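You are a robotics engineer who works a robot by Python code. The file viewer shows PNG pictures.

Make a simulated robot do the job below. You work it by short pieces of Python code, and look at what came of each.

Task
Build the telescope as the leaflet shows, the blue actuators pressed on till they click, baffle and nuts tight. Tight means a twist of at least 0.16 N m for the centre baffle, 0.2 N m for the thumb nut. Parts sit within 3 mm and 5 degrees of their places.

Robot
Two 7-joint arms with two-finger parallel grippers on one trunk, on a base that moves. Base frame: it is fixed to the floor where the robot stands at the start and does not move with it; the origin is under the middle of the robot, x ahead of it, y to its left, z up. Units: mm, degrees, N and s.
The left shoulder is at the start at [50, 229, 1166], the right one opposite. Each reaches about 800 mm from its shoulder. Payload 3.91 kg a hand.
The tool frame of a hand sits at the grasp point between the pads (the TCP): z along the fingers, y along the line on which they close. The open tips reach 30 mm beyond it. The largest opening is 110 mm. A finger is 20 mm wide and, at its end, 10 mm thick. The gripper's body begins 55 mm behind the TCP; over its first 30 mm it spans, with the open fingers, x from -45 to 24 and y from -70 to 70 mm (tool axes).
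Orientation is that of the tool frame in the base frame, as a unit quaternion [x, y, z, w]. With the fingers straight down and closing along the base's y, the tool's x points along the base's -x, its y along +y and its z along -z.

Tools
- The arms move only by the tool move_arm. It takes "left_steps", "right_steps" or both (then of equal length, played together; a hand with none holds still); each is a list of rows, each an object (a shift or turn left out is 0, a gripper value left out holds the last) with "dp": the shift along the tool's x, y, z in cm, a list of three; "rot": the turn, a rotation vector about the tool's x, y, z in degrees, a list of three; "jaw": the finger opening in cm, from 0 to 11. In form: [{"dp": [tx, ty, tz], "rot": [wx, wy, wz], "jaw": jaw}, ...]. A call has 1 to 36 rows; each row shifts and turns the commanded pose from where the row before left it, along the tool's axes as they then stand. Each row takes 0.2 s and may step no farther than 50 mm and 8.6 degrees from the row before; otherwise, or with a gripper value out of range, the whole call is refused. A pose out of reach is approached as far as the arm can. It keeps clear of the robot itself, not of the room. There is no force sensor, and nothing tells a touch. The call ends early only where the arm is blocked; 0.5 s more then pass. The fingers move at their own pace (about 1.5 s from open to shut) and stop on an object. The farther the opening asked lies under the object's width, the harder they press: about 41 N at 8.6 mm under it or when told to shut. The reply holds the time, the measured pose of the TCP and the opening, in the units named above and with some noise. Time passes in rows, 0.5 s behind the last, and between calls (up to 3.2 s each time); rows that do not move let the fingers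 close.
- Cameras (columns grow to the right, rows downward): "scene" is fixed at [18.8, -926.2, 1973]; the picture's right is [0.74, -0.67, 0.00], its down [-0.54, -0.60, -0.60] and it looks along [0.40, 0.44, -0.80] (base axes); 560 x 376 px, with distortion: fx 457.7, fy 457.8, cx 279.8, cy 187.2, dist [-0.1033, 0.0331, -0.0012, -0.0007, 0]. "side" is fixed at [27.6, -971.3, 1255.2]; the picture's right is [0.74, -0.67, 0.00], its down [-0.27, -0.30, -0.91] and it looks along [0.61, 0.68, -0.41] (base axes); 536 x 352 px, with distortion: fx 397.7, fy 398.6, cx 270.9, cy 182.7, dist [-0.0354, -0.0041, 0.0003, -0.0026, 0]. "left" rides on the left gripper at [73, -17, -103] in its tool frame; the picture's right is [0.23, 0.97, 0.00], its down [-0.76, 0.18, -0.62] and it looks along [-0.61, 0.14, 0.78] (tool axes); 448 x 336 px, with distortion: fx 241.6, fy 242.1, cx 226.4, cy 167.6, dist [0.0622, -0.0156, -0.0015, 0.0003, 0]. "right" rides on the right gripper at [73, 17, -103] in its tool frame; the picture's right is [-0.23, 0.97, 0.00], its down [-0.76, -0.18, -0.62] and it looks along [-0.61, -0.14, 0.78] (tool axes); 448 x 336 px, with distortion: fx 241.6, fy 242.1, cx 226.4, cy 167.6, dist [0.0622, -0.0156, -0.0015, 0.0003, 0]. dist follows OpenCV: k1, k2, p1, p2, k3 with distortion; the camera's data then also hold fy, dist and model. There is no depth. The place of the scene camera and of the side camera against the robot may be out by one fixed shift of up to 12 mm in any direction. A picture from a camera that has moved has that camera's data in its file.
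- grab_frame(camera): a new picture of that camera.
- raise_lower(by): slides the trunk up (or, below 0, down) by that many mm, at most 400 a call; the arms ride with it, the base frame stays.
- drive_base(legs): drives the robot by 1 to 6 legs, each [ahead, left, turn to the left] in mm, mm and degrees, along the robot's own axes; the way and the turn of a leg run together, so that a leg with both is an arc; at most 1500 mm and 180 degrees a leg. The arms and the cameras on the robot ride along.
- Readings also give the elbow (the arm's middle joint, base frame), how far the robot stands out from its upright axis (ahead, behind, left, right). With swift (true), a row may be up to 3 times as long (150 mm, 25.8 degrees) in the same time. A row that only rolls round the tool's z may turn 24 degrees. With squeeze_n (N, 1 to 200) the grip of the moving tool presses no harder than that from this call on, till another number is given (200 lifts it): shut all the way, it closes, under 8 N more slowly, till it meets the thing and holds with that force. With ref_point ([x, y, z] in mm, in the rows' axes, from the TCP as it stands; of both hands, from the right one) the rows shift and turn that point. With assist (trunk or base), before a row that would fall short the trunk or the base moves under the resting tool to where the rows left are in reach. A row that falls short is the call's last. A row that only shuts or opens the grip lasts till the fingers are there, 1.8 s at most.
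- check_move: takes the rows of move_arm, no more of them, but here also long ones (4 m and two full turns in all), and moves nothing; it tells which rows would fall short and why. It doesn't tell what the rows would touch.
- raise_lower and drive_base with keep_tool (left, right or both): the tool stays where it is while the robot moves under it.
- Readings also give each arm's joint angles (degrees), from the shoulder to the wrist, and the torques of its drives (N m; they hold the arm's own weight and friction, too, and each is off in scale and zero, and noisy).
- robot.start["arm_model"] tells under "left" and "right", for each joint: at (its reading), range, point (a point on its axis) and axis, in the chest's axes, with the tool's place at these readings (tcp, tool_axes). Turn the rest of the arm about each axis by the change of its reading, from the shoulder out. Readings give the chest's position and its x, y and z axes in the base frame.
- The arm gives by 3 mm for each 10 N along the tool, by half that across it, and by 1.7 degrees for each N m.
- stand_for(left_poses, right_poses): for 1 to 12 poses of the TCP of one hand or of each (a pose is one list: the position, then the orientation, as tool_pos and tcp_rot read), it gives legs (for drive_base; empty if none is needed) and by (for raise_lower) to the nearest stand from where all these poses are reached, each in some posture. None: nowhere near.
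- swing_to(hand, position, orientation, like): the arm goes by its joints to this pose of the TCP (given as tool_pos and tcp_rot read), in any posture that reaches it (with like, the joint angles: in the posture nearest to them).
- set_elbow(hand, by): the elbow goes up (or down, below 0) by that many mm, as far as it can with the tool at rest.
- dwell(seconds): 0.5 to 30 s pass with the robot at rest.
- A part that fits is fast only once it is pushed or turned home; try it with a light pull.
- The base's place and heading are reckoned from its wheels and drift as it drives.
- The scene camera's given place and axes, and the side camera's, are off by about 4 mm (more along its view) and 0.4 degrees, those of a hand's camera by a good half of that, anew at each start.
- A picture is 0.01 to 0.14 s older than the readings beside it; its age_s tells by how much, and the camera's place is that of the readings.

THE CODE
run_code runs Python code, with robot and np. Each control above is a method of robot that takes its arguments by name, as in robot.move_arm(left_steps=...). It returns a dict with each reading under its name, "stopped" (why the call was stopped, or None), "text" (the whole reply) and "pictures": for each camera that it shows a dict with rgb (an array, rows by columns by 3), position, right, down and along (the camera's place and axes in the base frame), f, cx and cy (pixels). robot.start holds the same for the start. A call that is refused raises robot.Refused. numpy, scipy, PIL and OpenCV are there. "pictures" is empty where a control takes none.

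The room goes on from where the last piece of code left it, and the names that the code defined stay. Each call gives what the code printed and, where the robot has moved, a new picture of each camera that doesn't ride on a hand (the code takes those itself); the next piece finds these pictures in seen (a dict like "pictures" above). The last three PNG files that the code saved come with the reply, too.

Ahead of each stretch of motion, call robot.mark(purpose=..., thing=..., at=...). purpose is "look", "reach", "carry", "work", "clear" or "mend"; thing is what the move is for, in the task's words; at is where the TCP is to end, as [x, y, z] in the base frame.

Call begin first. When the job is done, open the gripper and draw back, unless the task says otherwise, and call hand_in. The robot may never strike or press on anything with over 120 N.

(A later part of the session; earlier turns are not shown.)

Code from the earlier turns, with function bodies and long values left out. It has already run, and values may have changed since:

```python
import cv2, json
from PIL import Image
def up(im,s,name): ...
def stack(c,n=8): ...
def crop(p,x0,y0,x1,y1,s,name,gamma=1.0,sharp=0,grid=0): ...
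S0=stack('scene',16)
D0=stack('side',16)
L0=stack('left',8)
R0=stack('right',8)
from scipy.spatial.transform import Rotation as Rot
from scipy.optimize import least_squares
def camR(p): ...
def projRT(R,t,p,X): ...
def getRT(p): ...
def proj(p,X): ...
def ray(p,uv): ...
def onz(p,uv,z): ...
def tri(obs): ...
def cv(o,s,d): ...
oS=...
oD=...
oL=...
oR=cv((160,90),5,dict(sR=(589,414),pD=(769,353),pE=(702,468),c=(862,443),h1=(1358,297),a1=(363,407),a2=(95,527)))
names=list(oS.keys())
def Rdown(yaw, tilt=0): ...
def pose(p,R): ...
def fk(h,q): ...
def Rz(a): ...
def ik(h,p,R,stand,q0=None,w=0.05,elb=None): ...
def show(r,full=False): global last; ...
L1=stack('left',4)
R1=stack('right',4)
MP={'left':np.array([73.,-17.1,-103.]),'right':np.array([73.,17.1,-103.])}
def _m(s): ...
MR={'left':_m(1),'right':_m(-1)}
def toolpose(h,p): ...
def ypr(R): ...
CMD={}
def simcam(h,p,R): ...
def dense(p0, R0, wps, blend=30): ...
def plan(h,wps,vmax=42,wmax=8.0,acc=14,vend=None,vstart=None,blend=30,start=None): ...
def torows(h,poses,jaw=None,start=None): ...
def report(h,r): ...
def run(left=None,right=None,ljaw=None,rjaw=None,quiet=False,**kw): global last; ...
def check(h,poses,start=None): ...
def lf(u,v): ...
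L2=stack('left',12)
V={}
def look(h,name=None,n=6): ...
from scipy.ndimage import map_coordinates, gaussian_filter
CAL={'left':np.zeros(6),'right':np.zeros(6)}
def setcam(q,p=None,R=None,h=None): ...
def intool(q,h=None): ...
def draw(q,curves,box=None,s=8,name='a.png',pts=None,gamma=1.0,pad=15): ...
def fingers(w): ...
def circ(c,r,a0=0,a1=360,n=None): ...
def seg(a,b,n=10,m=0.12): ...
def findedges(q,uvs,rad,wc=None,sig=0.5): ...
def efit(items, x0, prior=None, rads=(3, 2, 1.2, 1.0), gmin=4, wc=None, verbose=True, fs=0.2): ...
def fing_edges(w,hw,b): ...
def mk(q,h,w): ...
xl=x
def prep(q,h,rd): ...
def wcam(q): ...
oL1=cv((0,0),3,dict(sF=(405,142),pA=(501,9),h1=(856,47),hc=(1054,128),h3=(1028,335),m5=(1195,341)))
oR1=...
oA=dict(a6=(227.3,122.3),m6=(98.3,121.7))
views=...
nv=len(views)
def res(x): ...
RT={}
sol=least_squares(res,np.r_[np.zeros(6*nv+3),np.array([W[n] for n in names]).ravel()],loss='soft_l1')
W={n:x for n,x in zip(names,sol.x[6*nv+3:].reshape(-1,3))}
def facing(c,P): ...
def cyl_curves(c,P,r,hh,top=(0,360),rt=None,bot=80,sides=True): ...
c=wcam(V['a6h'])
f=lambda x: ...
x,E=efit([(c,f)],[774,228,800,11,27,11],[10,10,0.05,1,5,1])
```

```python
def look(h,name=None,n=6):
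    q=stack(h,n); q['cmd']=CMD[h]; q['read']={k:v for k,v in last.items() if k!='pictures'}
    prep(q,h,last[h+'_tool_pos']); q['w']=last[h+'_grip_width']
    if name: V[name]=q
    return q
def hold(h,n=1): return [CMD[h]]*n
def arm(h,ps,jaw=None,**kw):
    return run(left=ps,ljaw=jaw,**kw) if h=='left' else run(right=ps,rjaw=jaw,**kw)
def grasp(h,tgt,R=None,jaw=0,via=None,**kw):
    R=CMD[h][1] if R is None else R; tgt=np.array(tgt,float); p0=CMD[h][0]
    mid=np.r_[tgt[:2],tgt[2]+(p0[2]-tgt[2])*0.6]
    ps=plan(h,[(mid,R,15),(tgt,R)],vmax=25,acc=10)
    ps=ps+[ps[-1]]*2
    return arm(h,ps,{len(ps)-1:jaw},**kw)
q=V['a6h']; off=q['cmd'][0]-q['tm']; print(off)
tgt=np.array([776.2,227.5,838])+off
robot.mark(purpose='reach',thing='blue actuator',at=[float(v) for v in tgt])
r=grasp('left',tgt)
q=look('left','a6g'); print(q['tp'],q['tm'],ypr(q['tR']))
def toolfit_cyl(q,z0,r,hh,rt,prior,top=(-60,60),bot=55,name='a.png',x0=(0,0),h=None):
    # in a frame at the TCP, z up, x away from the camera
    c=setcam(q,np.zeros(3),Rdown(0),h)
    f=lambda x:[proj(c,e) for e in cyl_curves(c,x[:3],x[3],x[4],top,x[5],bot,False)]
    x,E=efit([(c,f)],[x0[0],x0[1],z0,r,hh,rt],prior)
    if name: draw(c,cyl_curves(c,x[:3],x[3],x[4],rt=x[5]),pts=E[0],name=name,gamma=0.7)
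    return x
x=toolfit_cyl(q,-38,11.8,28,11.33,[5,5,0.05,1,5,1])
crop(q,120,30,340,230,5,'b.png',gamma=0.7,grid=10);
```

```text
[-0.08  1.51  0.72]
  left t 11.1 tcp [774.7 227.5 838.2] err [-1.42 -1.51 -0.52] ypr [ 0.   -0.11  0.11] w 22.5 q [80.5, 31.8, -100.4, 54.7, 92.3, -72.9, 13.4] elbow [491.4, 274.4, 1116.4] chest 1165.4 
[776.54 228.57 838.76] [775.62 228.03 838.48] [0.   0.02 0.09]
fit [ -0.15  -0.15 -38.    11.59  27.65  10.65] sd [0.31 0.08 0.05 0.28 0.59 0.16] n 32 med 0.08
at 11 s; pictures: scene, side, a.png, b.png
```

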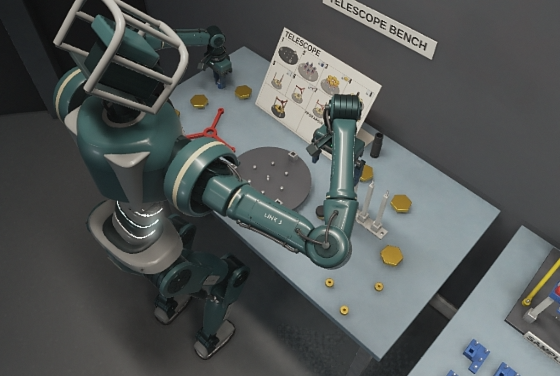

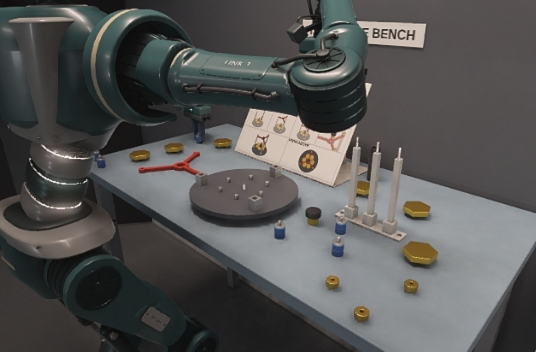

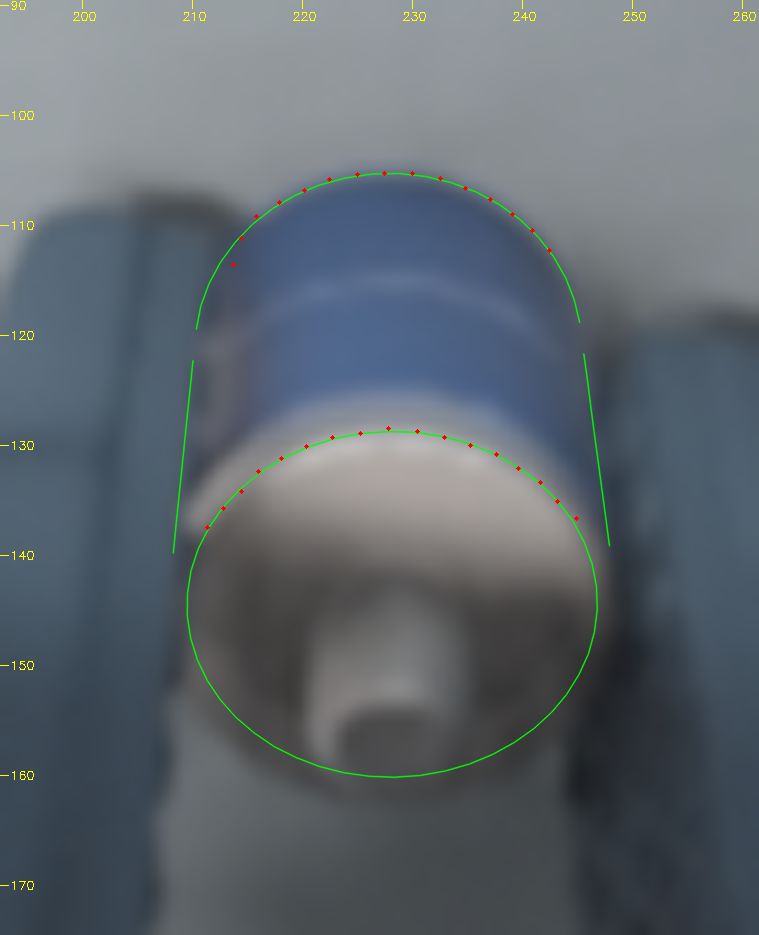

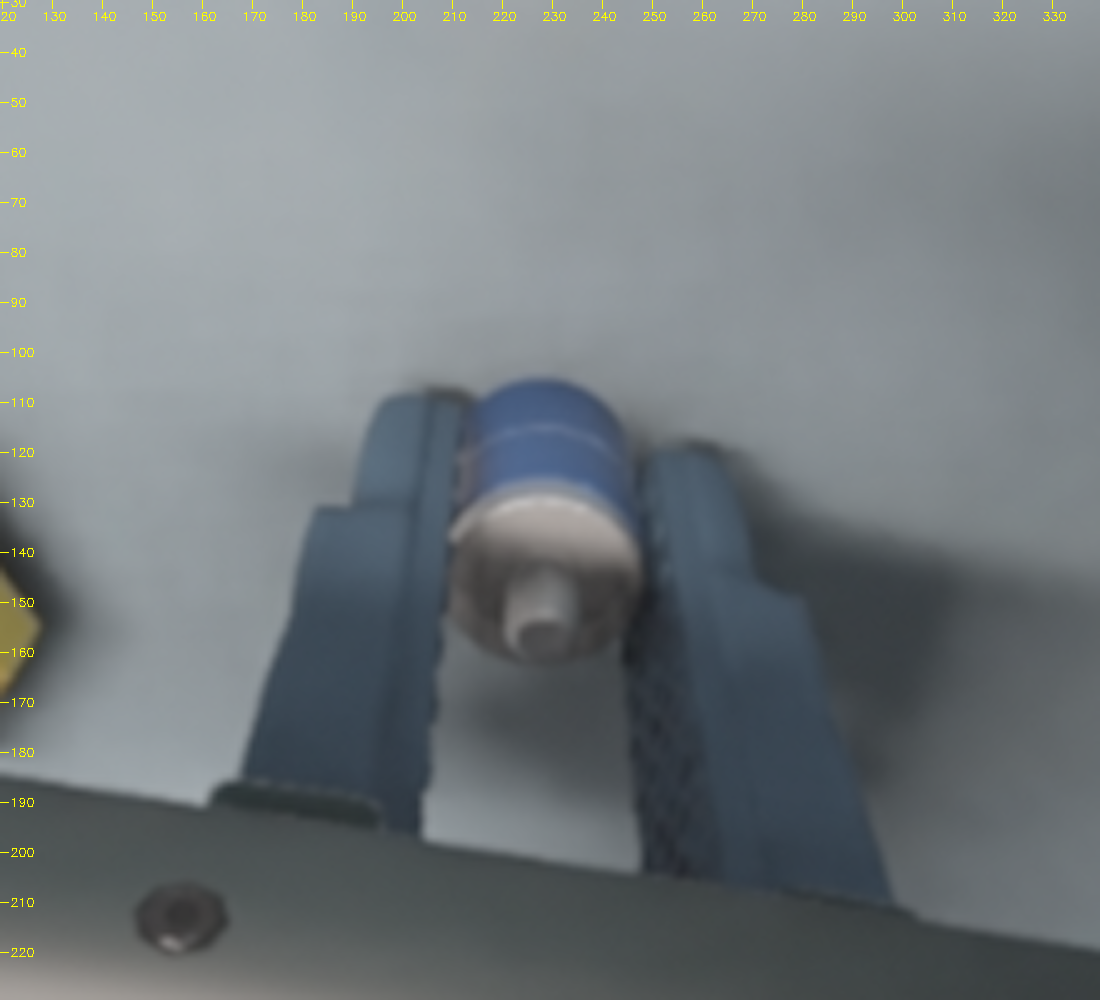

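```python
def carry(h,tgt,R,zc,up=45,down=25,via=[],jaw=None,go=True,**kw):
    p0,R0=CMD[h]; tgt=np.array(tgt,float)
    w=[(np.r_[p0[:2],max(zc,p0[2]+1)],R0,up)]+via
    if zc>tgt[2]+3: w.append((np.r_[tgt[:2],zc],R,down))
    w.append((tgt,R))
    ps=plan(h,w,**kw)
    if not go: return ps
    t=check(h,ps)
    if t!='every row is in reach': print(t); raise Exception('reach')
    return arm(h,ps,jaw)
tgt=np.array([650.3,-219.9,922])+[0.3,1,0.3]
robot.mark(purpose='carry',thing='blue actuator',at=[650,-220,870])
r=carry('left',tgt,Rdown(0),922,up=70)
q=look('left','pAh',8); print(q['tp'],q['tm'],ypr(q['tR']))
crop(q,0,0,448,230,3,'a.png',sharp=0.5,grid=20); crop(q,180,60,280,170,9,'b.png',sharp=0.5,grid=10);
```

```text
left t 14.7 tcp [ 650.3 -219.1  923.9] err [-0.3 -0.2  1.6] ypr [ 0.   -0.    0.23] w 22.5 q [88.5, -9.6, -97.8, 76.5, 90.3, -82.4, 76.4] elbow [561.2, 64.0, 1155.5] chest 1164.9 
[ 651.82 -218.9   923.98] [ 651.06 -219.    923.94] [ 0.01 -0.04  0.1 ]
at 15 s; pictures: scene, side, a.png, b.png
```

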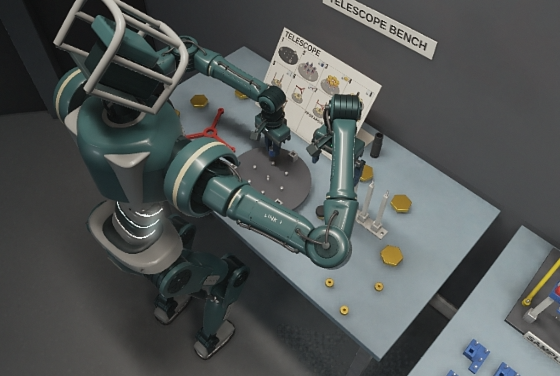

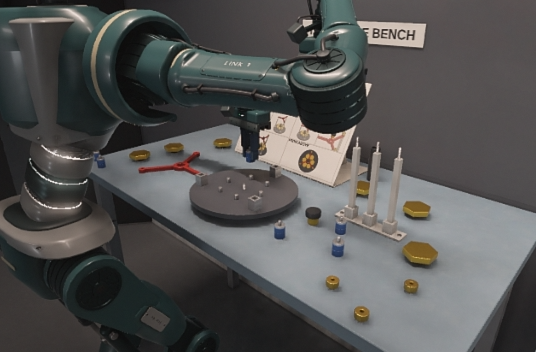

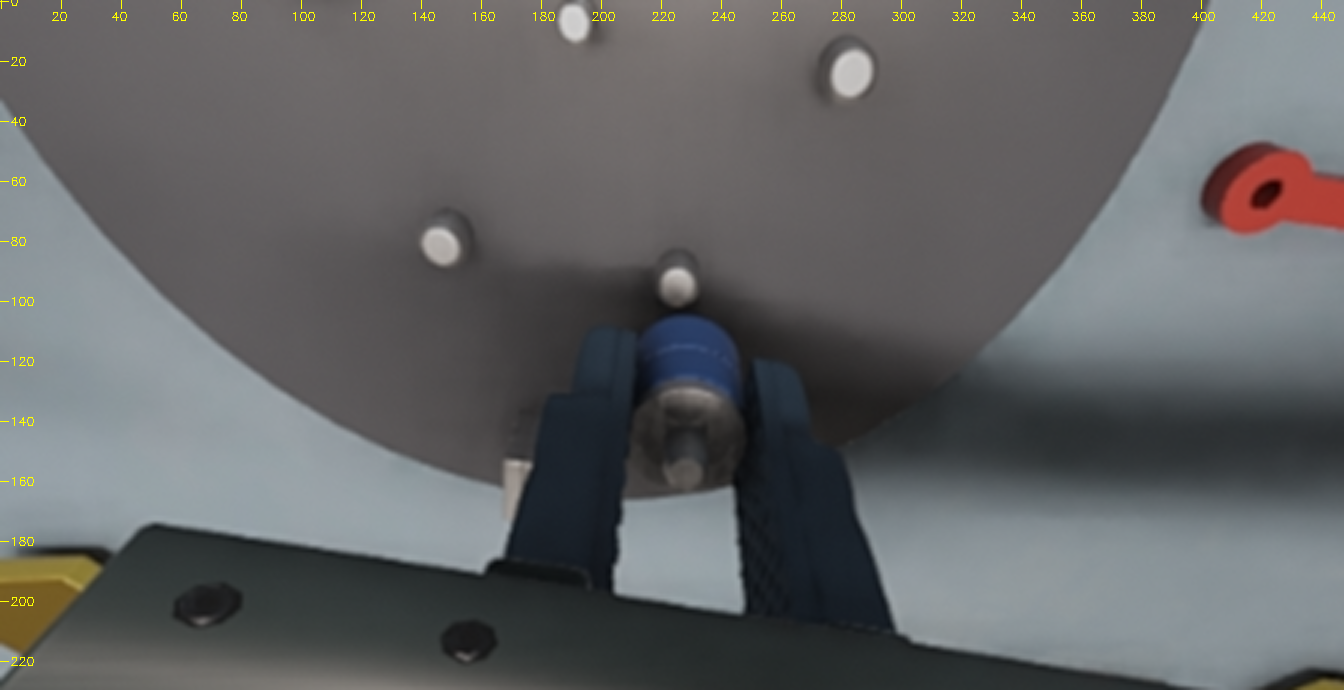

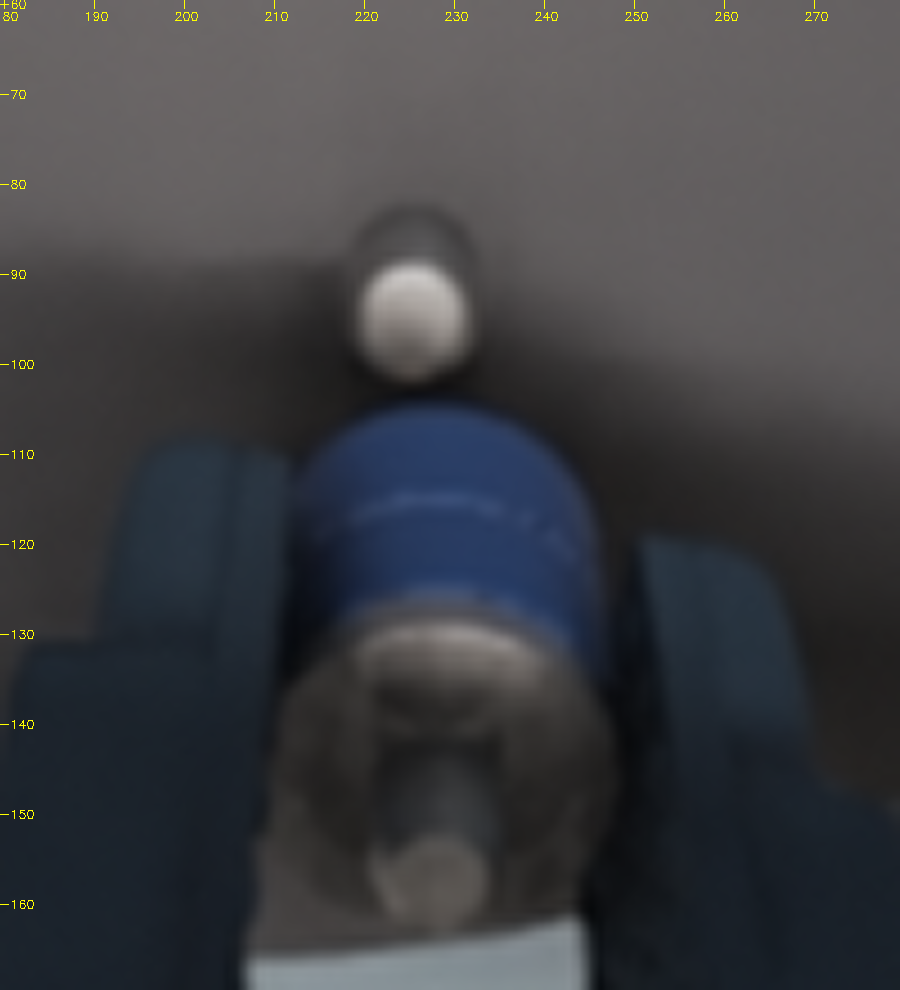

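```python
from scipy.spatial import ConvexHull
from matplotlib.path import Path as _P
```

```text
Traceback (most recent call last):
  File "code22", line 3, in <module>
    from matplotlib.path import Path as _P
ModuleNotFoundError: No module named 'matplotlib'
at 15 s; pictures: none, as the robot has not moved
```

```python
GAM=2.2
def findedges(q,uvs,rad,wc=None,sig=0.5):
    if '_lin' not in q or q['_lin'][0]!=GAM:
        q['_lin']=(GAM,[gaussian_filter((q['rgb'][:,:,k]/255.)**GAM,sig) for k in range(3)])
    G=q['_lin'][1]; U=np.vstack(uvs); T=np.vstack([np.gradient(u,axis=0) for u in uvs]); T/=np.linalg.norm(T,axis=1)[:,None]+1e-9
    N=np.c_[-T[:,1],T[:,0]]; d=np.arange(-rad-0.5,rad+0.51,0.1)
    prof=0
    for o in (-0.6,0,0.6):
        X=U[:,None,:]+N[:,None,:]*d[None,:,None]+o*T[:,None,:]
        prof=prof+np.stack([map_coordinates(g,[X[...,1],X[...,0]],order=3,mode='nearest') for g in G],-1)/3
    gr=np.gradient(prof,0.1,axis=1)
    g=np.linalg.norm(gr,axis=2) if wc is None else np.abs(gr@np.array(wc))
    pk=(g[:,1:-1]>=g[:,:-2])&(g[:,1:-1]>=g[:,2:])
    sc=np.where(pk,g[:,1:-1]*np.exp(-0.5*(d[1:-1]/(rad*0.9))**2),0); k=sc.argmax(1)+1; i=np.arange(len(U))
    ok=pk[i,k-1]; H,Wd=G[0].shape
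    ok&=(U[:,0]>2)&(U[:,0]<Wd-3)&(U[:,1]>1)&(U[:,1]<H-3)
    if q.get('mask') is not None:
        ok&=q['mask'][np.clip(U[:,1].round().astype(int),0,H-1),np.clip(U[:,0].round().astype(int),0,Wd-1)]==0
    den=g[i,k-1]-2*g[i,k]+g[i,k+1]; dd=d[k]+0.1*np.clip(np.where(den<0,0.5*(g[i,k-1]-g[i,k+1])/np.minimum(den,-1e-12),0),-.5,.5)
    lv=np.maximum(prof[i,k].mean(1),1e-3); st=g[i,k]*255/GAM*lv**(1/GAM-1)
    return U+N*dd[:,None],N,np.where(ok,st,0)
def fillhull(m,c,X):
    uv=proj(c,X); cv2.fillConvexPoly(m,cv2.convexHull(np.round(np.clip(uv,-3000,3000)).astype(np.int32)),1)
def box(x,y,z): return np.array([[a,b,c] for a in x for b in y for c in z],float)
def handmask(q,w,extra=[],grow=2):
    c=intool(q); m=np.zeros(q['rgb'].shape[:2],np.uint8)
    for s in (1,-1):
        fillhull(m,c,box((-10,10),(s*w/2,s*(w/2+10)),(-50,30))); fillhull(m,c,box((-10.5,10.5),(s*w/2,s*(w/2+16)),(-55,8)))
        fillhull(m,c,box((-14,14),(s*(w/2-2),s*(w/2+18)),(-55,-38)))
    pts=np.array([[0,208],[48,172],[410,230],[448,262],[448,336],[0,336]]) if q['h']=='left' else np.array([[452,208],[404,170],[42,228],[0,262],[0,336],[452,336]])
    cv2.fillPoly(m,[pts],1)
    for X in extra: fillhull(m,c,X)
    return cv2.dilate(m,np.ones((2*grow+1,2*grow+1),np.uint8))
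def tcyl(r,z0,z1,x=0,y=0): return np.vstack([circ([x,y,z0],r),circ([x,y,z1],r)])
for q in (L0,L1,L2,R0,R1,V['a6h']): q['mask']=None
x,E=efit([mk(L2,'left',110.2),mk(L0,'left',110.2),mk(L1,'left',110.2),mk(V['a6h'],'left',50.6)],np.r_[np.zeros(6),10,0],[1.5,1.5,1.5,.2,.2,.2,.5,.3]); CAL['left']=x[:6].copy(); xl=x
x,E=efit([mk(R0,'right',110),mk(R1,'right',110)],np.r_[np.zeros(6),xl[6:]],[1.5,1.5,1.5,.2,.2,.2,.2,.1]); CAL['right']=x[:6].copy()
for q in (L0,L1,L2,R0,R1): q['mask']=handmask(q,110)
V['pAh']['mask']=handmask(V['pAh'],23,[tcyl(12,2,38)])
# plate: cx,cy,yaw,zplate, Rpeg,hpeg,rpegtop, Rplate, Rsock,hsock,outer half,inner half, hstud,rstud
PL=np.array([600,-254,3.4,832, 60.5,10,4.3, 135, 114.5,27,12,7.3, 14,3.5])
def pegxy(P,k): a=np.radians(P[2]+30+60*k); return np.array([P[0]+P[4]*np.cos(a),P[1]+P[4]*np.sin(a)])
def sockxy(P,k): a=np.radians(P[2]+120*k); return np.array([P[0]+P[8]*np.cos(a),P[1]+P[8]*np.sin(a)])
def poly(cen,hw,yaw,n=4,m=6,mar=0.15):
    a=np.radians(yaw+180/n+360/n*np.arange(n+1)); r=hw/np.cos(np.pi/n); v=np.c_[cen[0]+r*np.cos(a),cen[1]+r*np.sin(a),a*0+cen[2]]
    return [seg(v[i],v[i+1],m,mar) for i in range(n)]
def plate_curves(P,pegs=range(6),socks=range(3),stud=True,rim=True):
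    cs=[circ(P[[0,1,3]],P[7],0,357,120)] if rim else []
    for k in pegs: cs.append(circ(np.r_[pegxy(P,k),P[3]+P[5]],P[6],0,342,20))
    for k in socks:
        cen=np.r_[sockxy(P,k),P[3]+P[9]]; cs+=poly(cen,P[10],P[2])+poly(cen,P[11],P[2],m=4,mar=0.25)
    if stud: cs.append(circ([P[0],P[1],P[3]+P[12]],P[13],0,330,12))
    return cs
def adj(c,d):
    o=dict(c); o['R']=Rot.from_rotvec(np.radians(d[3:6])).as_matrix()@c['R'] if len(d)>3 else c['R']; o['T']=c['T']+d[:3]; return o
def pj(c,cs):
    X=np.vstack(cs); U=proj(c,X); U[((X-c['T'])@c['R'])[:,2]<5]=-50; U=np.clip(U,-500,1000)+np.arange(len(U))[:,None]*1e-9
    return np.split(U,np.cumsum([len(e) for e in cs])[:-1])
def drifted(c,dr):
    o=dict(c); o['R']=Rz(dr[2])@c['R']; o['T']=Rz(dr[2])@c['T']+[dr[0],dr[1],0]; return o
vs=[wcam(q) for q in (L0,R0,L1,R1,V['pAh'])]
def camv(i,x):
    c=vs[i]
    if i<2: c=drifted(c,x[14:17])
    return adj(c,x[17+6*i:23+6*i])
items=[(vs[i],(lambda i:lambda x:pj(camv(i,x),plate_curves(x[:14])))(i)) for i in range(5)]
x0=np.r_[PL,1.4,-1.3,0.1,np.zeros(30)]; pr=np.r_[5,5,2,3,2,2,1,6,3,3,1,1,3,1, 3,3,.4, np.tile([.7,.7,.7,.12,.12,.12],5)]
x,E=efit(items,x0,pr,rads=(4,2.5,1.5,1),verbose=False); print(x[:14],x[14:17]); print(x[17:].reshape(5,6)); PL=x[:14].copy(); xP=x
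draw(camv(4,x),plate_curves(PL),(0,0,448,200),3,'a.png',E[4]); draw(camv(0,x),plate_curves(PL),(0,20,200,190),6,'b.png',E[0]); draw(camv(3,x),plate_curves(PL),(280,0,448,120),7,'c.png',E[3]);
```

```text
fit [ 1.52 -1.84 -2.62 -0.26 -0.17  0.09  9.71  0.33] sd [0.23 0.14 0.22 0.04 0.1  0.03 0.03 0.05] n 291 med 0.1
fit [-1.7  -1.    1.36 -0.28 -0.19 -0.13  9.67  0.36] sd [0.24 0.19 0.35 0.05 0.1  0.04 0.03 0.1 ] n 151 med 0.05
[ 599.58 -254.11    3.74  832.62   60.49   11.08    4.21  137.48  114.85   27.39   11.      6.43   14.44    2.84] [ 1.44  0.44 -0.01]
[[-0.76  0.3  -0.04 -0.25  0.05 -0.14]
 [ 0.76 -0.21 -0.19  0.01 -0.01 -0.02]
 [ 0.   -0.86 -0.57 -0.26  0.06  0.07]
 [ 0.08 -0.23  0.92 -0.01 -0.04 -0.02]
 [-0.08  0.99 -0.15 -0.21 -0.01 -0.03]]
at 15 s; pictures: a.png, b.png, c.png
```

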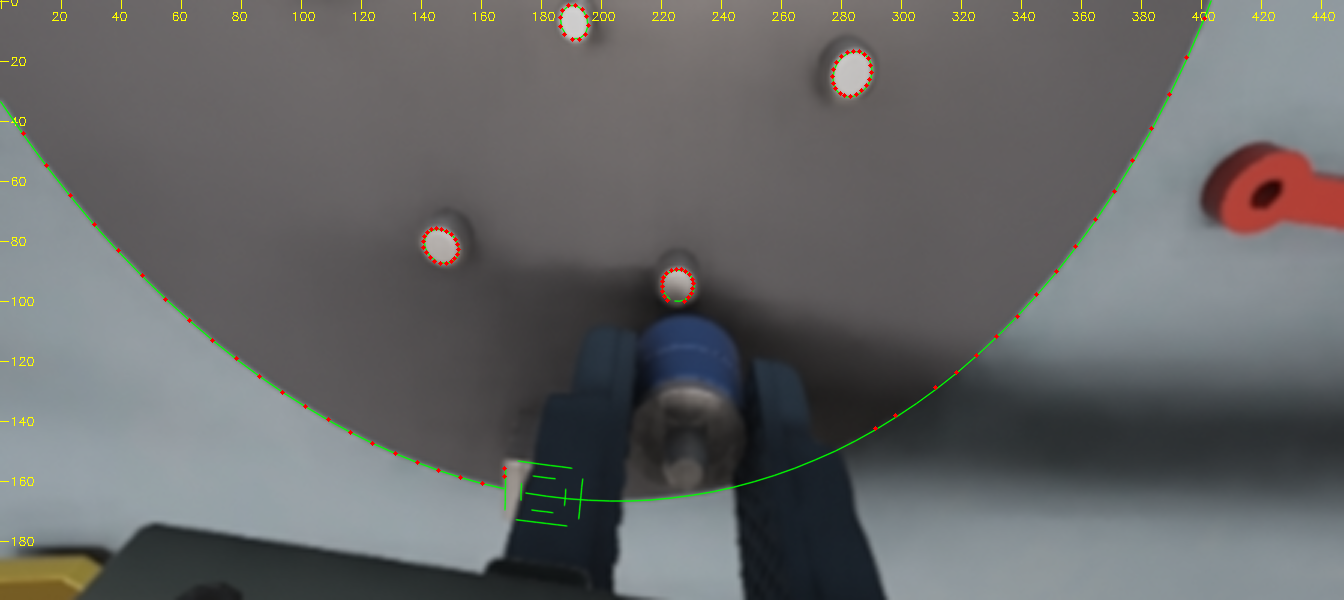

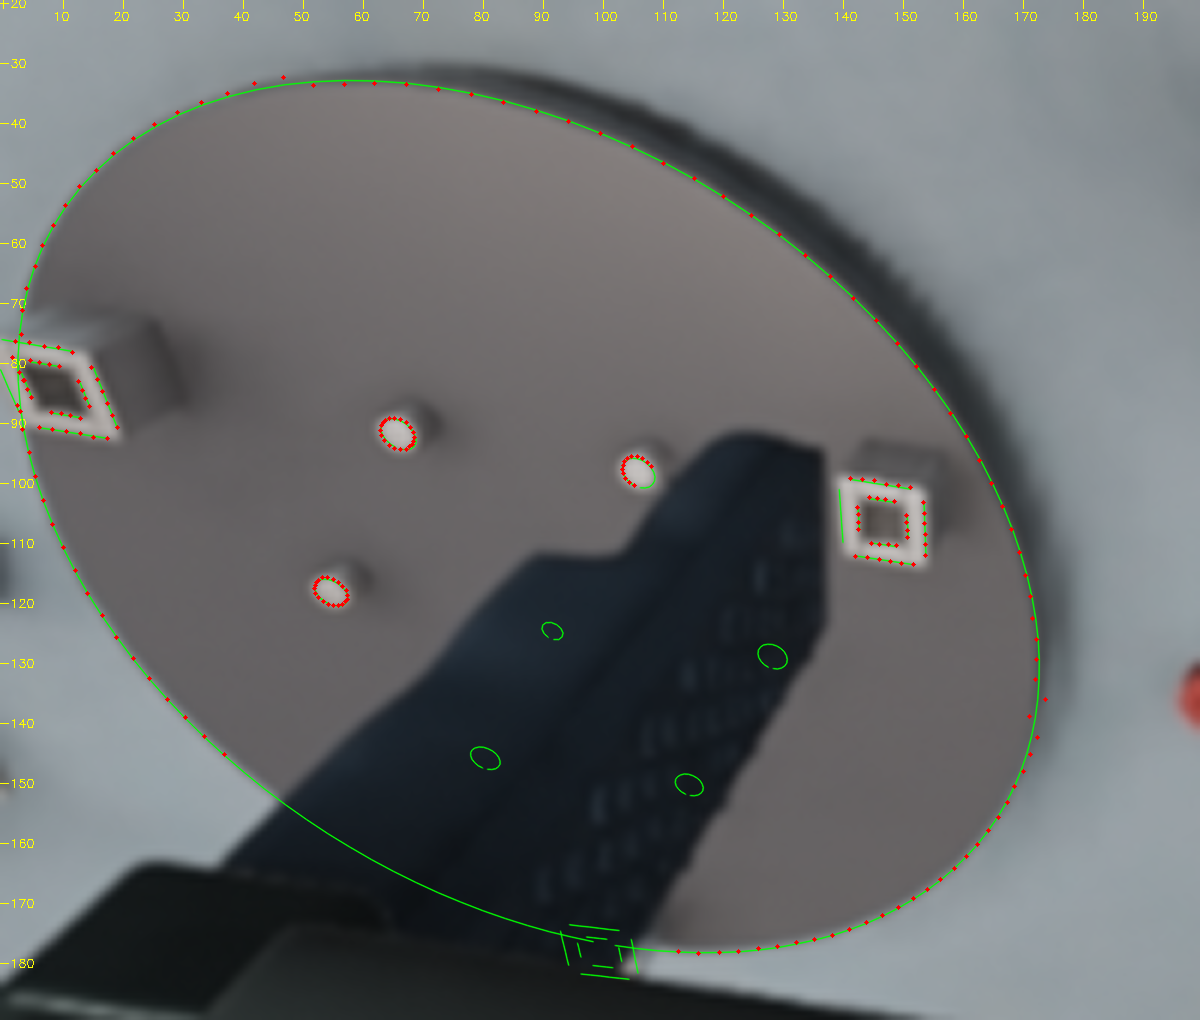

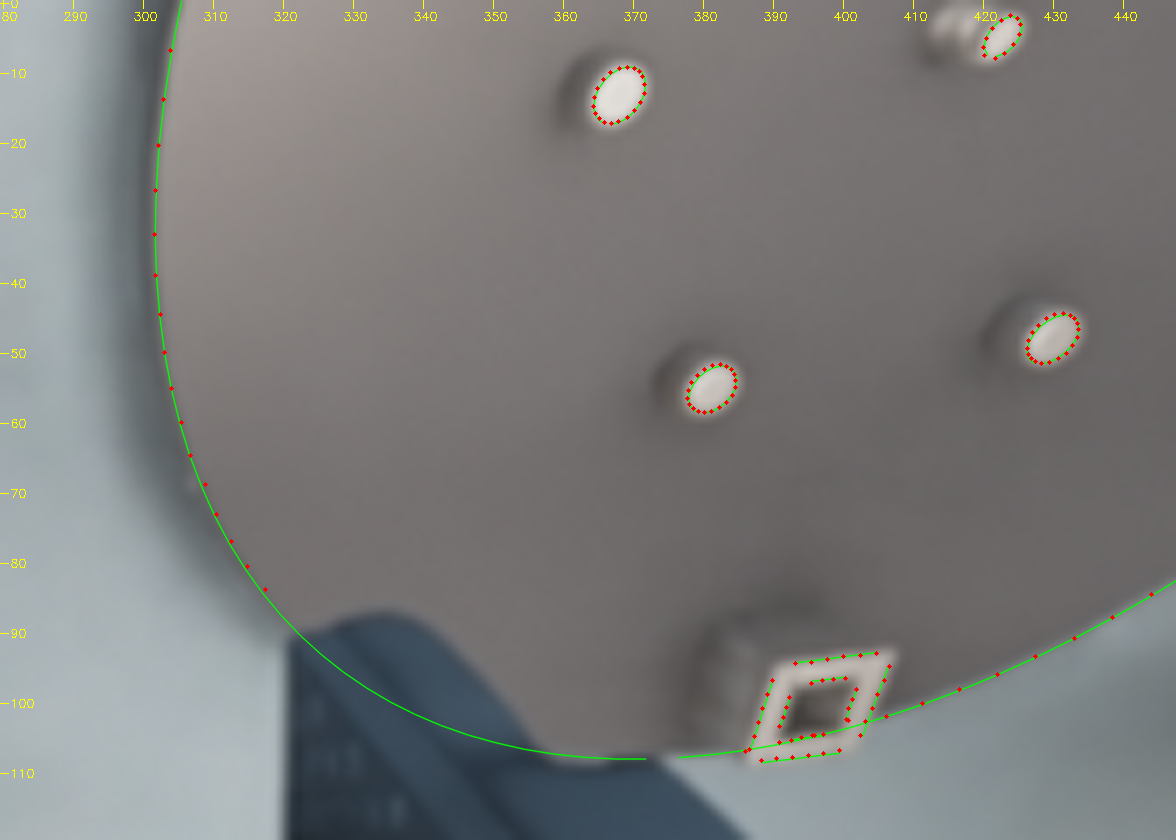

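```python
def joint(qs,fing,rads=(2,1.2,1)):
    # qs: list of (q, drifted?, kwargs for plate_curves)
    global PL
    def setc(x): CAL['left']=x[17:23]; CAL['right']=x[23:29]
    def camv(i,x):
        setc(x); q,dr,kw=qs[i]; c=wcam(q)
        if dr: c=drifted(c,x[14:17])
        return adj(c,x[31+6*i:37+6*i])
    items=[(qs[i][0],(lambda i:lambda x:pj(camv(i,x),plate_curves(x[:14],**qs[i][2])))(i)) for i in range(len(qs))]
    for q,w in fing:
        o=dict(q); o['mask']=None
        def f(x,q=q,w=w):
            setc(x); return pj(intool(q),fing_edges(w,x[29],x[30]))
        items.append((o,f))
    n=len(qs)
    xs=np.r_[PL,1.4,.4,0,CAL['left'],CAL['right'],9.7,.33,np.zeros(6*n)]
    # start from single-view fits
    for i in range(n):
        c=camv(i,xs); d,_=efit([(c,lambda d:pj(adj(c,d),plate_curves(PL,**qs[i][2])))],np.zeros(6),[1,1,1,.1,.1,.1],verbose=False); xs[31+6*i:37+6*i]=d
    x0=xs.copy(); x0[17:29]=0; x0[31:]=0
    pr=np.r_[5,5,2,3,2,2,1,6,3,3,1,1,3,1, 3,3,.4, [1.6,1.6,1.6,.16,.16,.16]*2,.5,.3, np.tile([.6,.6,.6,.04,.04,.04],n)]
    x=xs
    for rad in rads:
        E=[findedges(q,f(x),rad) for q,f in items]
        def rr(y):
            r=np.concatenate([(np.sum((np.vstack(f(y))-e[0])*e[1],1)*np.clip((e[2]-4)/8,0,1)**.5) for (q,f),e in zip(items,E)])
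            return np.r_[0.6*np.sign(r)*np.sqrt(np.log1p((r/0.2)**2)),(y-x0)/pr]
        x=least_squares(rr,x,x_scale='jac',max_nfev=15).x
    setc(x.copy()); PL=x[:14].copy()
    print('PL',PL,'drift',x[14:17],'\nCAL',CAL,x[29:31]); print(x[31:].reshape(n,6)); return x
FING=[(L2,110.2),(L0,110.2),(L1,110.2),(V['a6h'],50.6),(R0,110),(R1,110)]
QS=[(L0,1,{}),(R0,1,{}),(L1,0,{}),(R1,0,{}),(V['pAh'],0,{})]
import time; t0=time.time(); x=joint(QS,FING); print(time.time()-t0)
def locate(q,curves=None,name=None,box=(0,0,448,220),s=3,pr=(1.5,1.5,1.5,.05,.05,.05),rads=(3,2,1.2,1),**kw):
    c=wcam(q); cs=curves or plate_curves(PL,**kw)
    d,E=efit([(c,lambda d:pj(adj(c,d),cs))],np.zeros(6),pr,rads=rads)
    c2=adj(c,d); Rt=Rot.from_rotvec(np.radians(d[3:])).as_matrix()@q['tR']; p=c2['T']-Rt@(MP[q['h']]+CAL[q['h']][:3])
    q['vp']=p; q['vR']=Rt; q['cam']=c2
    if name: draw(c2,cs,box,s,name,E[0])
    print('visual tcp',p,ypr(Rt),'cmd-visual',q['cmd'][0]-p); return p,Rt
p,Rt=locate(V['pAh'])
print('peg',pegxy(PL,0))
x=toolfit_cyl(V['a6g'],-38.5,12,28,11,[5,5,0.05,.01,5,1],name=None)
V['pAh']['mask']=None
x=toolfit_cyl(V['pAh'],-38.5,12,28,11,[5,5,0.05,.01,5,1])
c=wcam(V['a6h'])
x,E=efit([(c,lambda x:pj(c,cyl_curves(c,x[:3],x[3],x[4],(-100,100),x[5])))],[776,228,800,12,28,11],[10,10,5,.01,5,1])
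```

```text
PL [ 599.52 -253.66    3.64  832.01   60.57   11.15    4.22  137.67  114.98   27.53   11.02    6.43   14.58    2.85] drift [ 1.29  1.52 -0.09] 
CAL {'left': array([ 1.35, -1.11, -2.81, -0.04, -0.08,  0.21]), 'right': array([-1.81, -0.9 ,  1.6 , -0.25, -0.19, -0.1 ])} [9.68 0.3 ]
[[-0.48  0.    0.04 -0.01  0.   -0.01]
 [ 0.47  0.04  0.11  0.   -0.01 -0.  ]
 [ 0.02 -0.79 -0.42 -0.03  0.    0.01]
 [-0.02 -0.07  0.8   0.01 -0.01 -0.01]
 [ 0.01  0.81 -0.5  -0.   -0.01  0.  ]]
42.45832896232605
fit [-0.05  0.9  -0.55 -0.02 -0.02 -0.01] sd [0.13 0.11 0.08 0.03 0.04 0.03] n 109 med 0.08
visual tcp [ 651.06 -218.16  923.41] [-0.   -0.02  0.08] cmd-visual [-0.46 -0.74 -1.11]
peg [ 649.95 -220.11]
fit [  0.34  -0.03 -38.5   12.    27.66  10.74] sd [0.05 0.05 0.05 0.01 0.33 0.15] n 32 med 0.06
fit [  0.46   0.13 -38.5   12.    28.31  11.17] sd [0.05 0.05 0.05 0.01 0.35 0.16] n 31 med 0.07
fit [776.82 227.53 798.16  12.    28.55  11.22] sd [0.39 0.09 1.16 0.01 0.42 0.07] n 61 med 0.07
at 15 s; pictures: a.png
```

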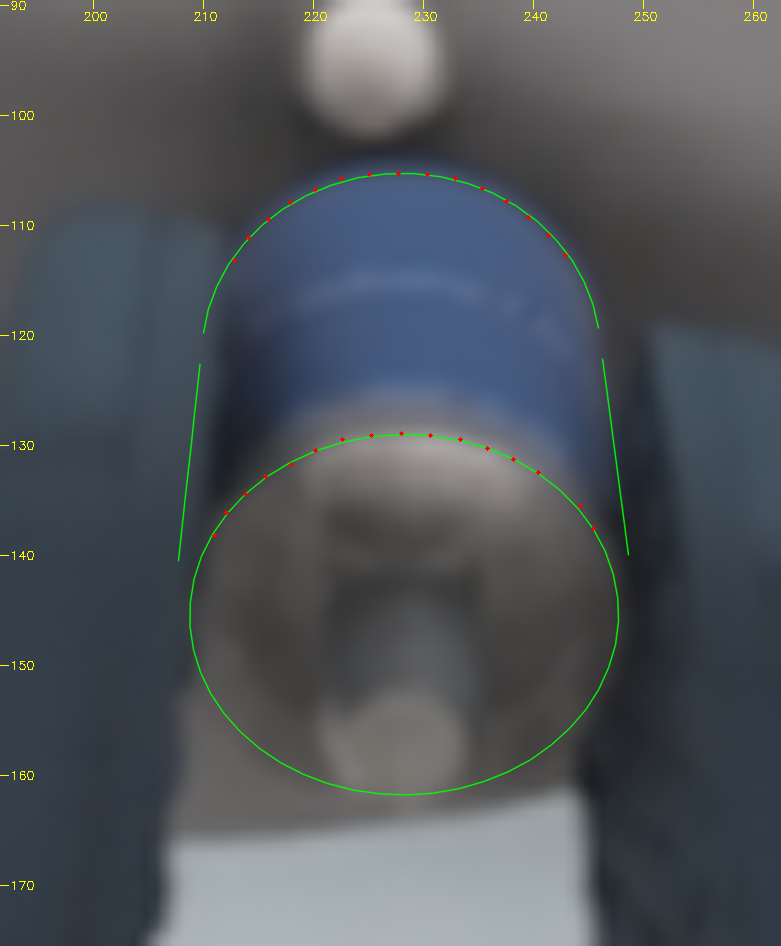

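```python
def vmove(q,tgt,R=None,vmax=25,acc=10,frac=0.5,extra=0,jaw=None,**kw):
    # move so that the visually measured TCP comes to tgt; the side shift is done in the first part of the way
    h=q['h']; tgt=np.array(tgt,float)+(q['cmd'][0]-q['vp']); p0=CMD[h][0]
    R=CMD[h][1] if R is None else R@q['vR'].T@q['cmd'][1]
    mid=np.r_[tgt[:2],p0[2]+(tgt[2]-p0[2])*frac]
    ps=plan(h,[(mid,R,10),(tgt,R)],vmax=vmax,acc=acc,**kw)
    return arm(h,ps+[ps[-1]]*extra,jaw)
robot.mark(purpose='carry',thing='blue actuator',at=[650,-220,884])
r=vmove(V['pAh'],[649.55,-220.15,884])
q=look('left','pAe'); q['mask']=handmask(q,23,[tcyl(12,2,39)])
locate(q,name='a.png',pegs=[1,5],stud=False); print(last['left_joint torques'])
```

```text
left t 15.9 tcp [ 650.1 -221.4  883.6] err [ 1.01 -0.51  0.71] ypr [ 0.   -0.    0.23] w 22.5 q [84.7, -10.9, -101.7, 74.3, 87.8, -78.4, 76.1] elbow [559.5, 59.4, 1133.4] chest 1166.6 
fit [-1.31 -0.19 -1.04 -0.02 -0.02  0.02] sd [0.1  0.1  0.08 0.03 0.04 0.03] n 75 med 0.09
visual tcp [ 649.16 -221.23  882.67] [-0.01  0.05  0.08] cmd-visual [-0.07  0.34  0.23]
[10.4, -0.45, 7.22, 1.48, 0.07, 0.09, -0.03]
at 16 s; pictures: scene, side, a.png
```

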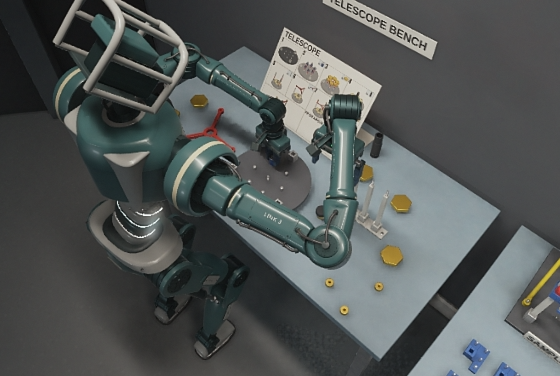

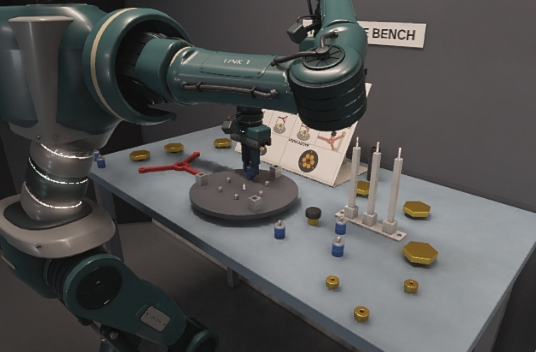

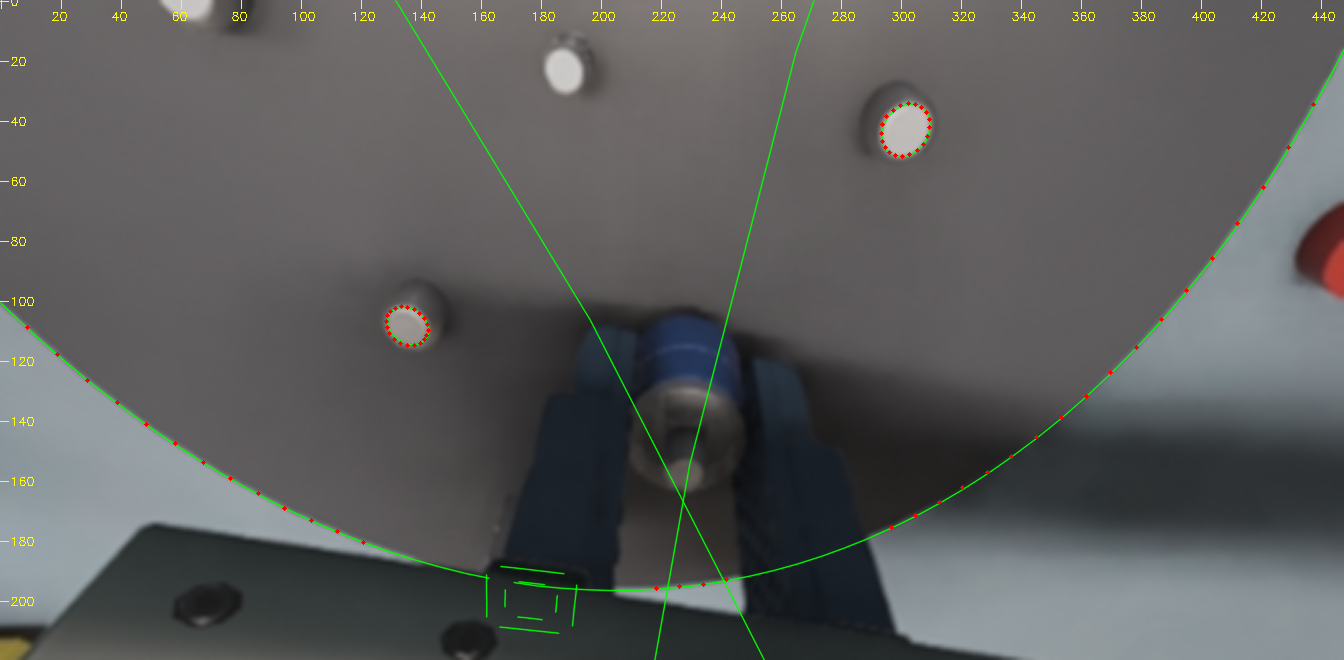

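```python
def pj(c,cs):
    X=np.vstack(cs); U=proj(c,X); Y=(X-c['T'])@c['R']; bad=(Y[:,2]<5)|((Y[:,0]**2+Y[:,1]**2)>1.9*Y[:,2]**2)
    d=Y[:,:2]/(np.linalg.norm(Y[:,:2],axis=1)[:,None]+1e-9); U[bad]=(np.array([c['cx'],c['cy']])+d*380)[bad]
    return np.split(U,np.cumsum([len(e) for e in cs])[:-1])
def draw(q,curves,box=None,s=8,name='a.png',pts=None,gamma=1.0,pad=15):
    uv=pj(q,curves)
    if box is None:
        a=np.vstack(uv); H,Wd=q['rgb'].shape[:2]
        box=(max(0,int(a[:,0].min())-pad),max(0,int(a[:,1].min())-pad),min(Wd,int(a[:,0].max())+pad),min(H,int(a[:,1].max())+pad))
        s=max(2,min(12,int(900/max(box[2]-box[0],box[3]-box[1]))))
    im=crop(q,*box,s,None,gamma=gamma,grid=10 if s>4 else 20)
    for u in uv: cv2.polylines(im,[np.round((u-box[:2]+0.5)*s*4).astype(np.int32)],False,(0,255,0),1,cv2.LINE_AA,2)
    if pts is not None:
        for u in pts: cv2.circle(im,tuple(int(v) for v in (u-box[:2]+0.5)*s),2 if s>3 else 1,(255,0,0),-1)
    if name: Image.fromarray(im).save(name)
    return im
def steps(h,ds,R=None,jaw=None,**kw):
    p,R0=CMD[h]; ps=[]
    for d in ds: p=p+np.array(d,float); ps.append((p,R0 if R is None else R))
    return arm(h,ps,jaw,**kw)
robot.mark(purpose='work',thing='blue actuator: press on till it clicks',at=[650,-220,870])
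r=steps('left',[[0.4,1.1,0],[0,0,-2],[0,0,-3],[0,0,-4]])
q=look('left','pAi'); q['mask']=handmask(q,23,[tcyl(12,2,39)])
locate(q,name='a.png',pegs=[1,5]); print(last['left_joint torques'])
```

```text
left t 16.9 tcp [ 650.  -220.4  874.6] err [ 0.51 -0.61  0.71] ypr [ 0.   -0.    0.23] w 22.5 q [83.7, -10.9, -102.3, 73.8, 87.0, -77.7, 75.8] elbow [556.2, 57.1, 1128.0] chest 1166.5 
fit [-1.   -0.18 -0.68  0.   -0.06 -0.01] sd [0.09 0.08 0.08 0.03 0.04 0.03] n 78 med 0.11
visual tcp [ 649.61 -220.22  873.67] [-0.05 -0.01  0.05] cmd-visual [-0.12  0.43  0.22]
[11.15, -0.94, 6.84, 0.64, 0.01, 0.04, -0.04]
at 17 s; pictures: scene, side, a.png
```

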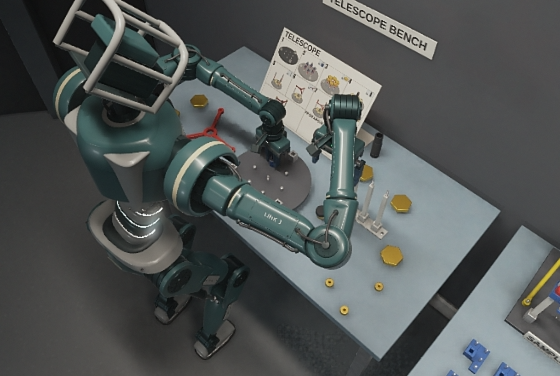

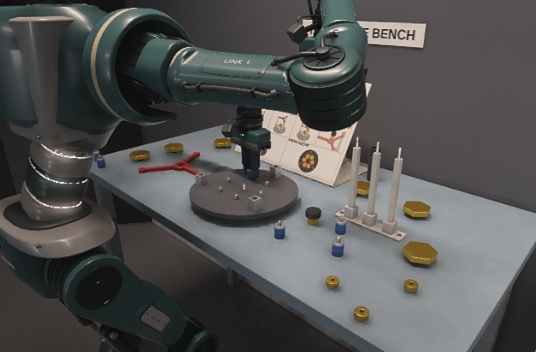

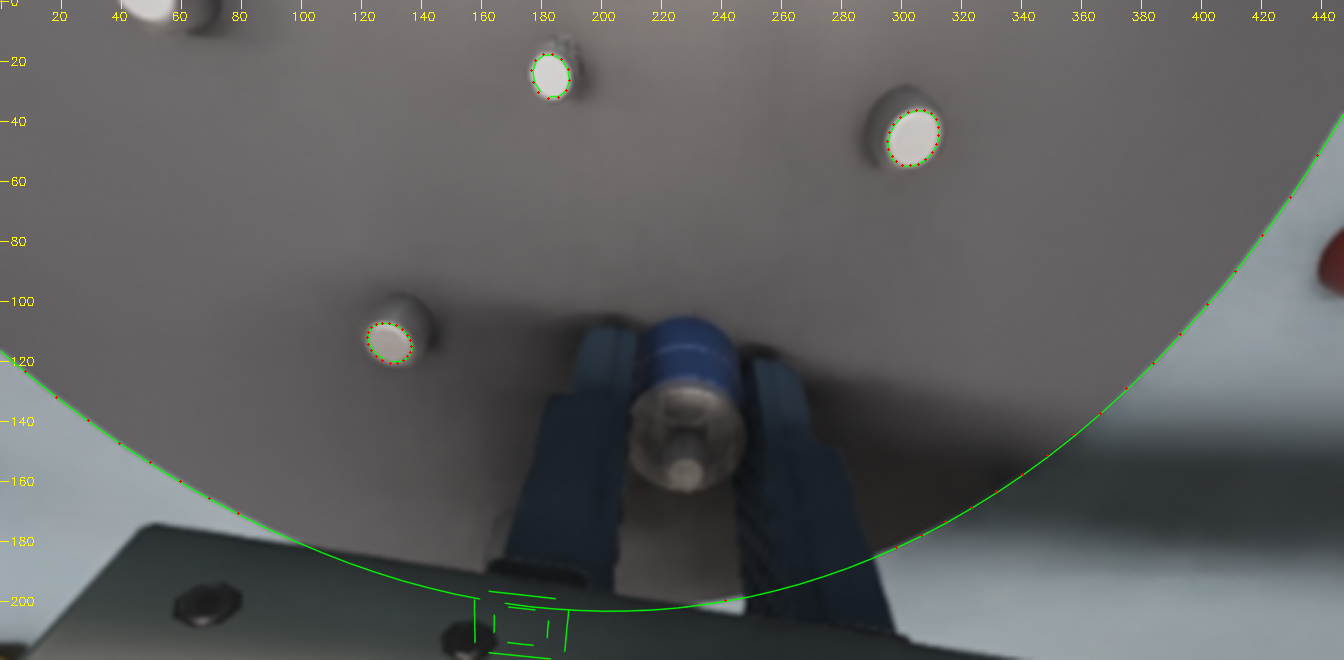

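```python
def st(name,**kw):
    q=look('left' if 'h' not in kw else kw.pop('h'),name); q['mask']=handmask(q,23,[tcyl(12,2,39)]); locate(q,**kw)
    print('   torques',last[q['h']+'_joint torques']); o=dict(q); o['mask']=None; toolfit_cyl(o,-38.5,12,28,11,[5,5,0.05,.01,5,1],name=None); return q
r=steps('left',[[0,0,-3],[0,0,-3]]); q=st('pAp1',pegs=[1,5])
r=steps('left',[[0,0,-3],[0,0,-3]]); q=st('pAp2',pegs=[1,5])
crop(q,180,70,280,180,8,'a.png',gamma=0.7);
```

```text
left t 17.5 tcp [ 649.7 -221.1  872.5] err [ 0.21 -1.31  4.61] ypr [ 0.   -0.    0.11] w 22.5 q [83.4, -10.9, -102.3, 73.6, 86.9, -77.7, 75.7] elbow [557.2, 56.3, 1129.5] chest 1167.7 
fit [-0.91  0.46 -0.06 -0.01 -0.05 -0.  ] sd [0.1  0.08 0.08 0.03 0.04 0.03] n 75 med 0.12
visual tcp [ 649.26 -220.2   872.24] [-0.05  0.02  0.04] cmd-visual [ 0.23  0.41 -4.34]
   torques [8.04, -0.69, 3.56, -0.56, -0.26, 0.37, -0.16]
fit [  0.33  -0.14 -38.5   12.    29.21  11.53] sd [0.05 0.07 0.05 0.01 0.42 0.2 ] n 29 med 0.05
  left t 18.1 tcp [ 649.7 -221.1  872.5] err [ 0.21 -1.31 10.61] ypr [ 0.   -0.    0.11] w 22.5 q [83.3, -11.0, -102.3, 73.5, 86.7, -77.7, 75.7] elbow [557.2, 56.3, 1129.5] chest 1166.2 
fit [-0.94  0.47 -0.05 -0.02 -0.06 -0.  ] sd [0.09 0.08 0.08 0.03 0.04 0.03] n 75 med 0.12
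visual tcp [ 649.24 -220.19  872.24] [-0.03  0.08  0.03] cmd-visual [  0.25   0.4  -10.35]
   torques [4.8, -0.85, -0.03, -0.3, -0.29, 0.77, -0.19]
fit [  0.31  -0.1  -38.5   12.    28.79  11.27] sd [0.05 0.07 0.05 0.01 0.48 0.24] n 29 med 0.04
at 18 s; pictures: scene, side, a.png
```

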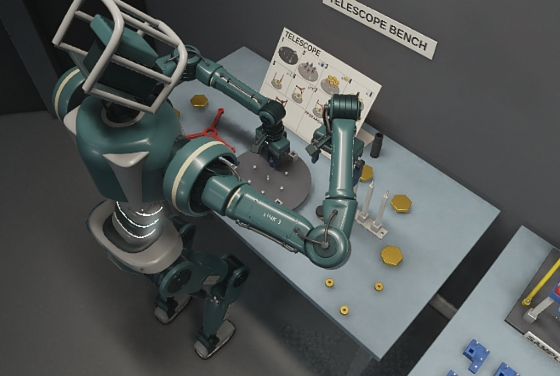

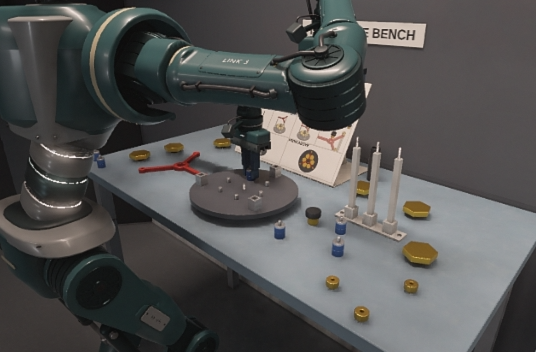

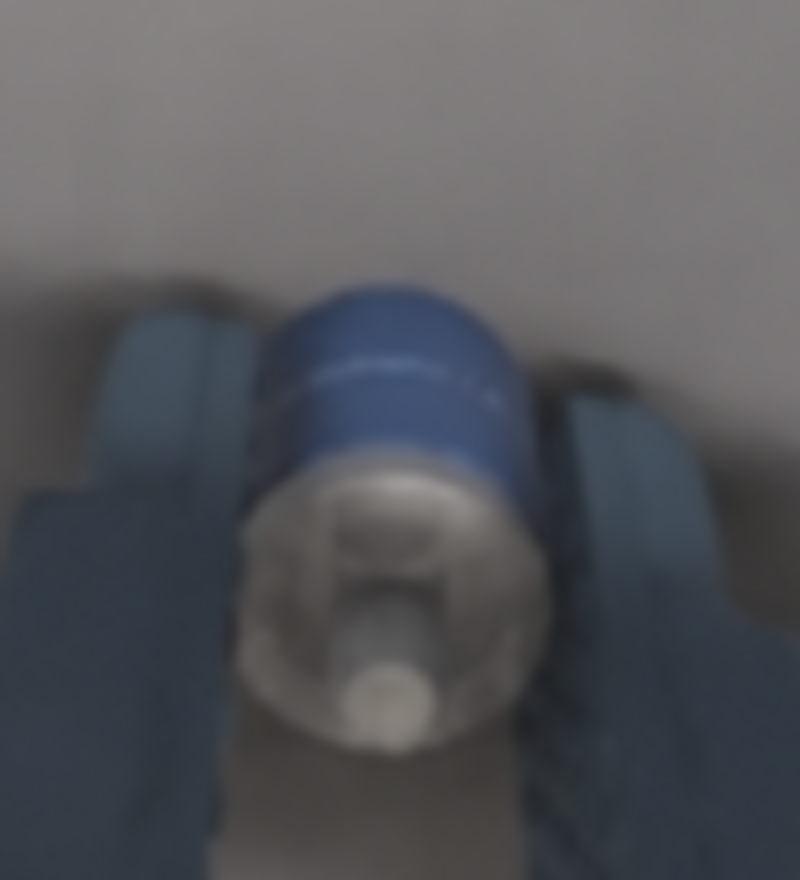

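```python
r=steps('left',[[0,0,-2.5],[0,0,-2.5]]); q=st('pAp3',pegs=[1,5])
crop(q,180,70,280,180,8,'a.png',gamma=0.7);
D=stack('side',8); crop(D,220,130,290,200,12,'b.png',sharp=0.5);
```

```text
left t 18.9 tcp [ 648.6 -219.6  869.7] err [-0.89  0.19 12.81] ypr [0.11 0.23 0.11] w 22.5 q [82.9, -11.1, -102.5, 73.2, 86.3, -77.4, 75.7] elbow [557.1, 58.2, 1124.8] chest 1166.0 
fit [-0.07 -0.42 -0.74  0.05 -0.04 -0.03] sd [0.09 0.08 0.08 0.03 0.04 0.03] n 74 med 0.14
visual tcp [ 649.47 -220.2   869.01] [ 0.01  0.27 -0.02] cmd-visual [  0.02   0.41 -12.12]
   torques [3.79, -1.38, -1.11, -0.2, -0.2, 0.91, -0.16]
fit [  1.39   0.38 -38.5   12.    26.27  11.4 ] sd [0.05 0.06 0.05 0.01 0.45 0.21] n 31 med 0.09
at 19 s; pictures: scene, side, a.png, b.png
```

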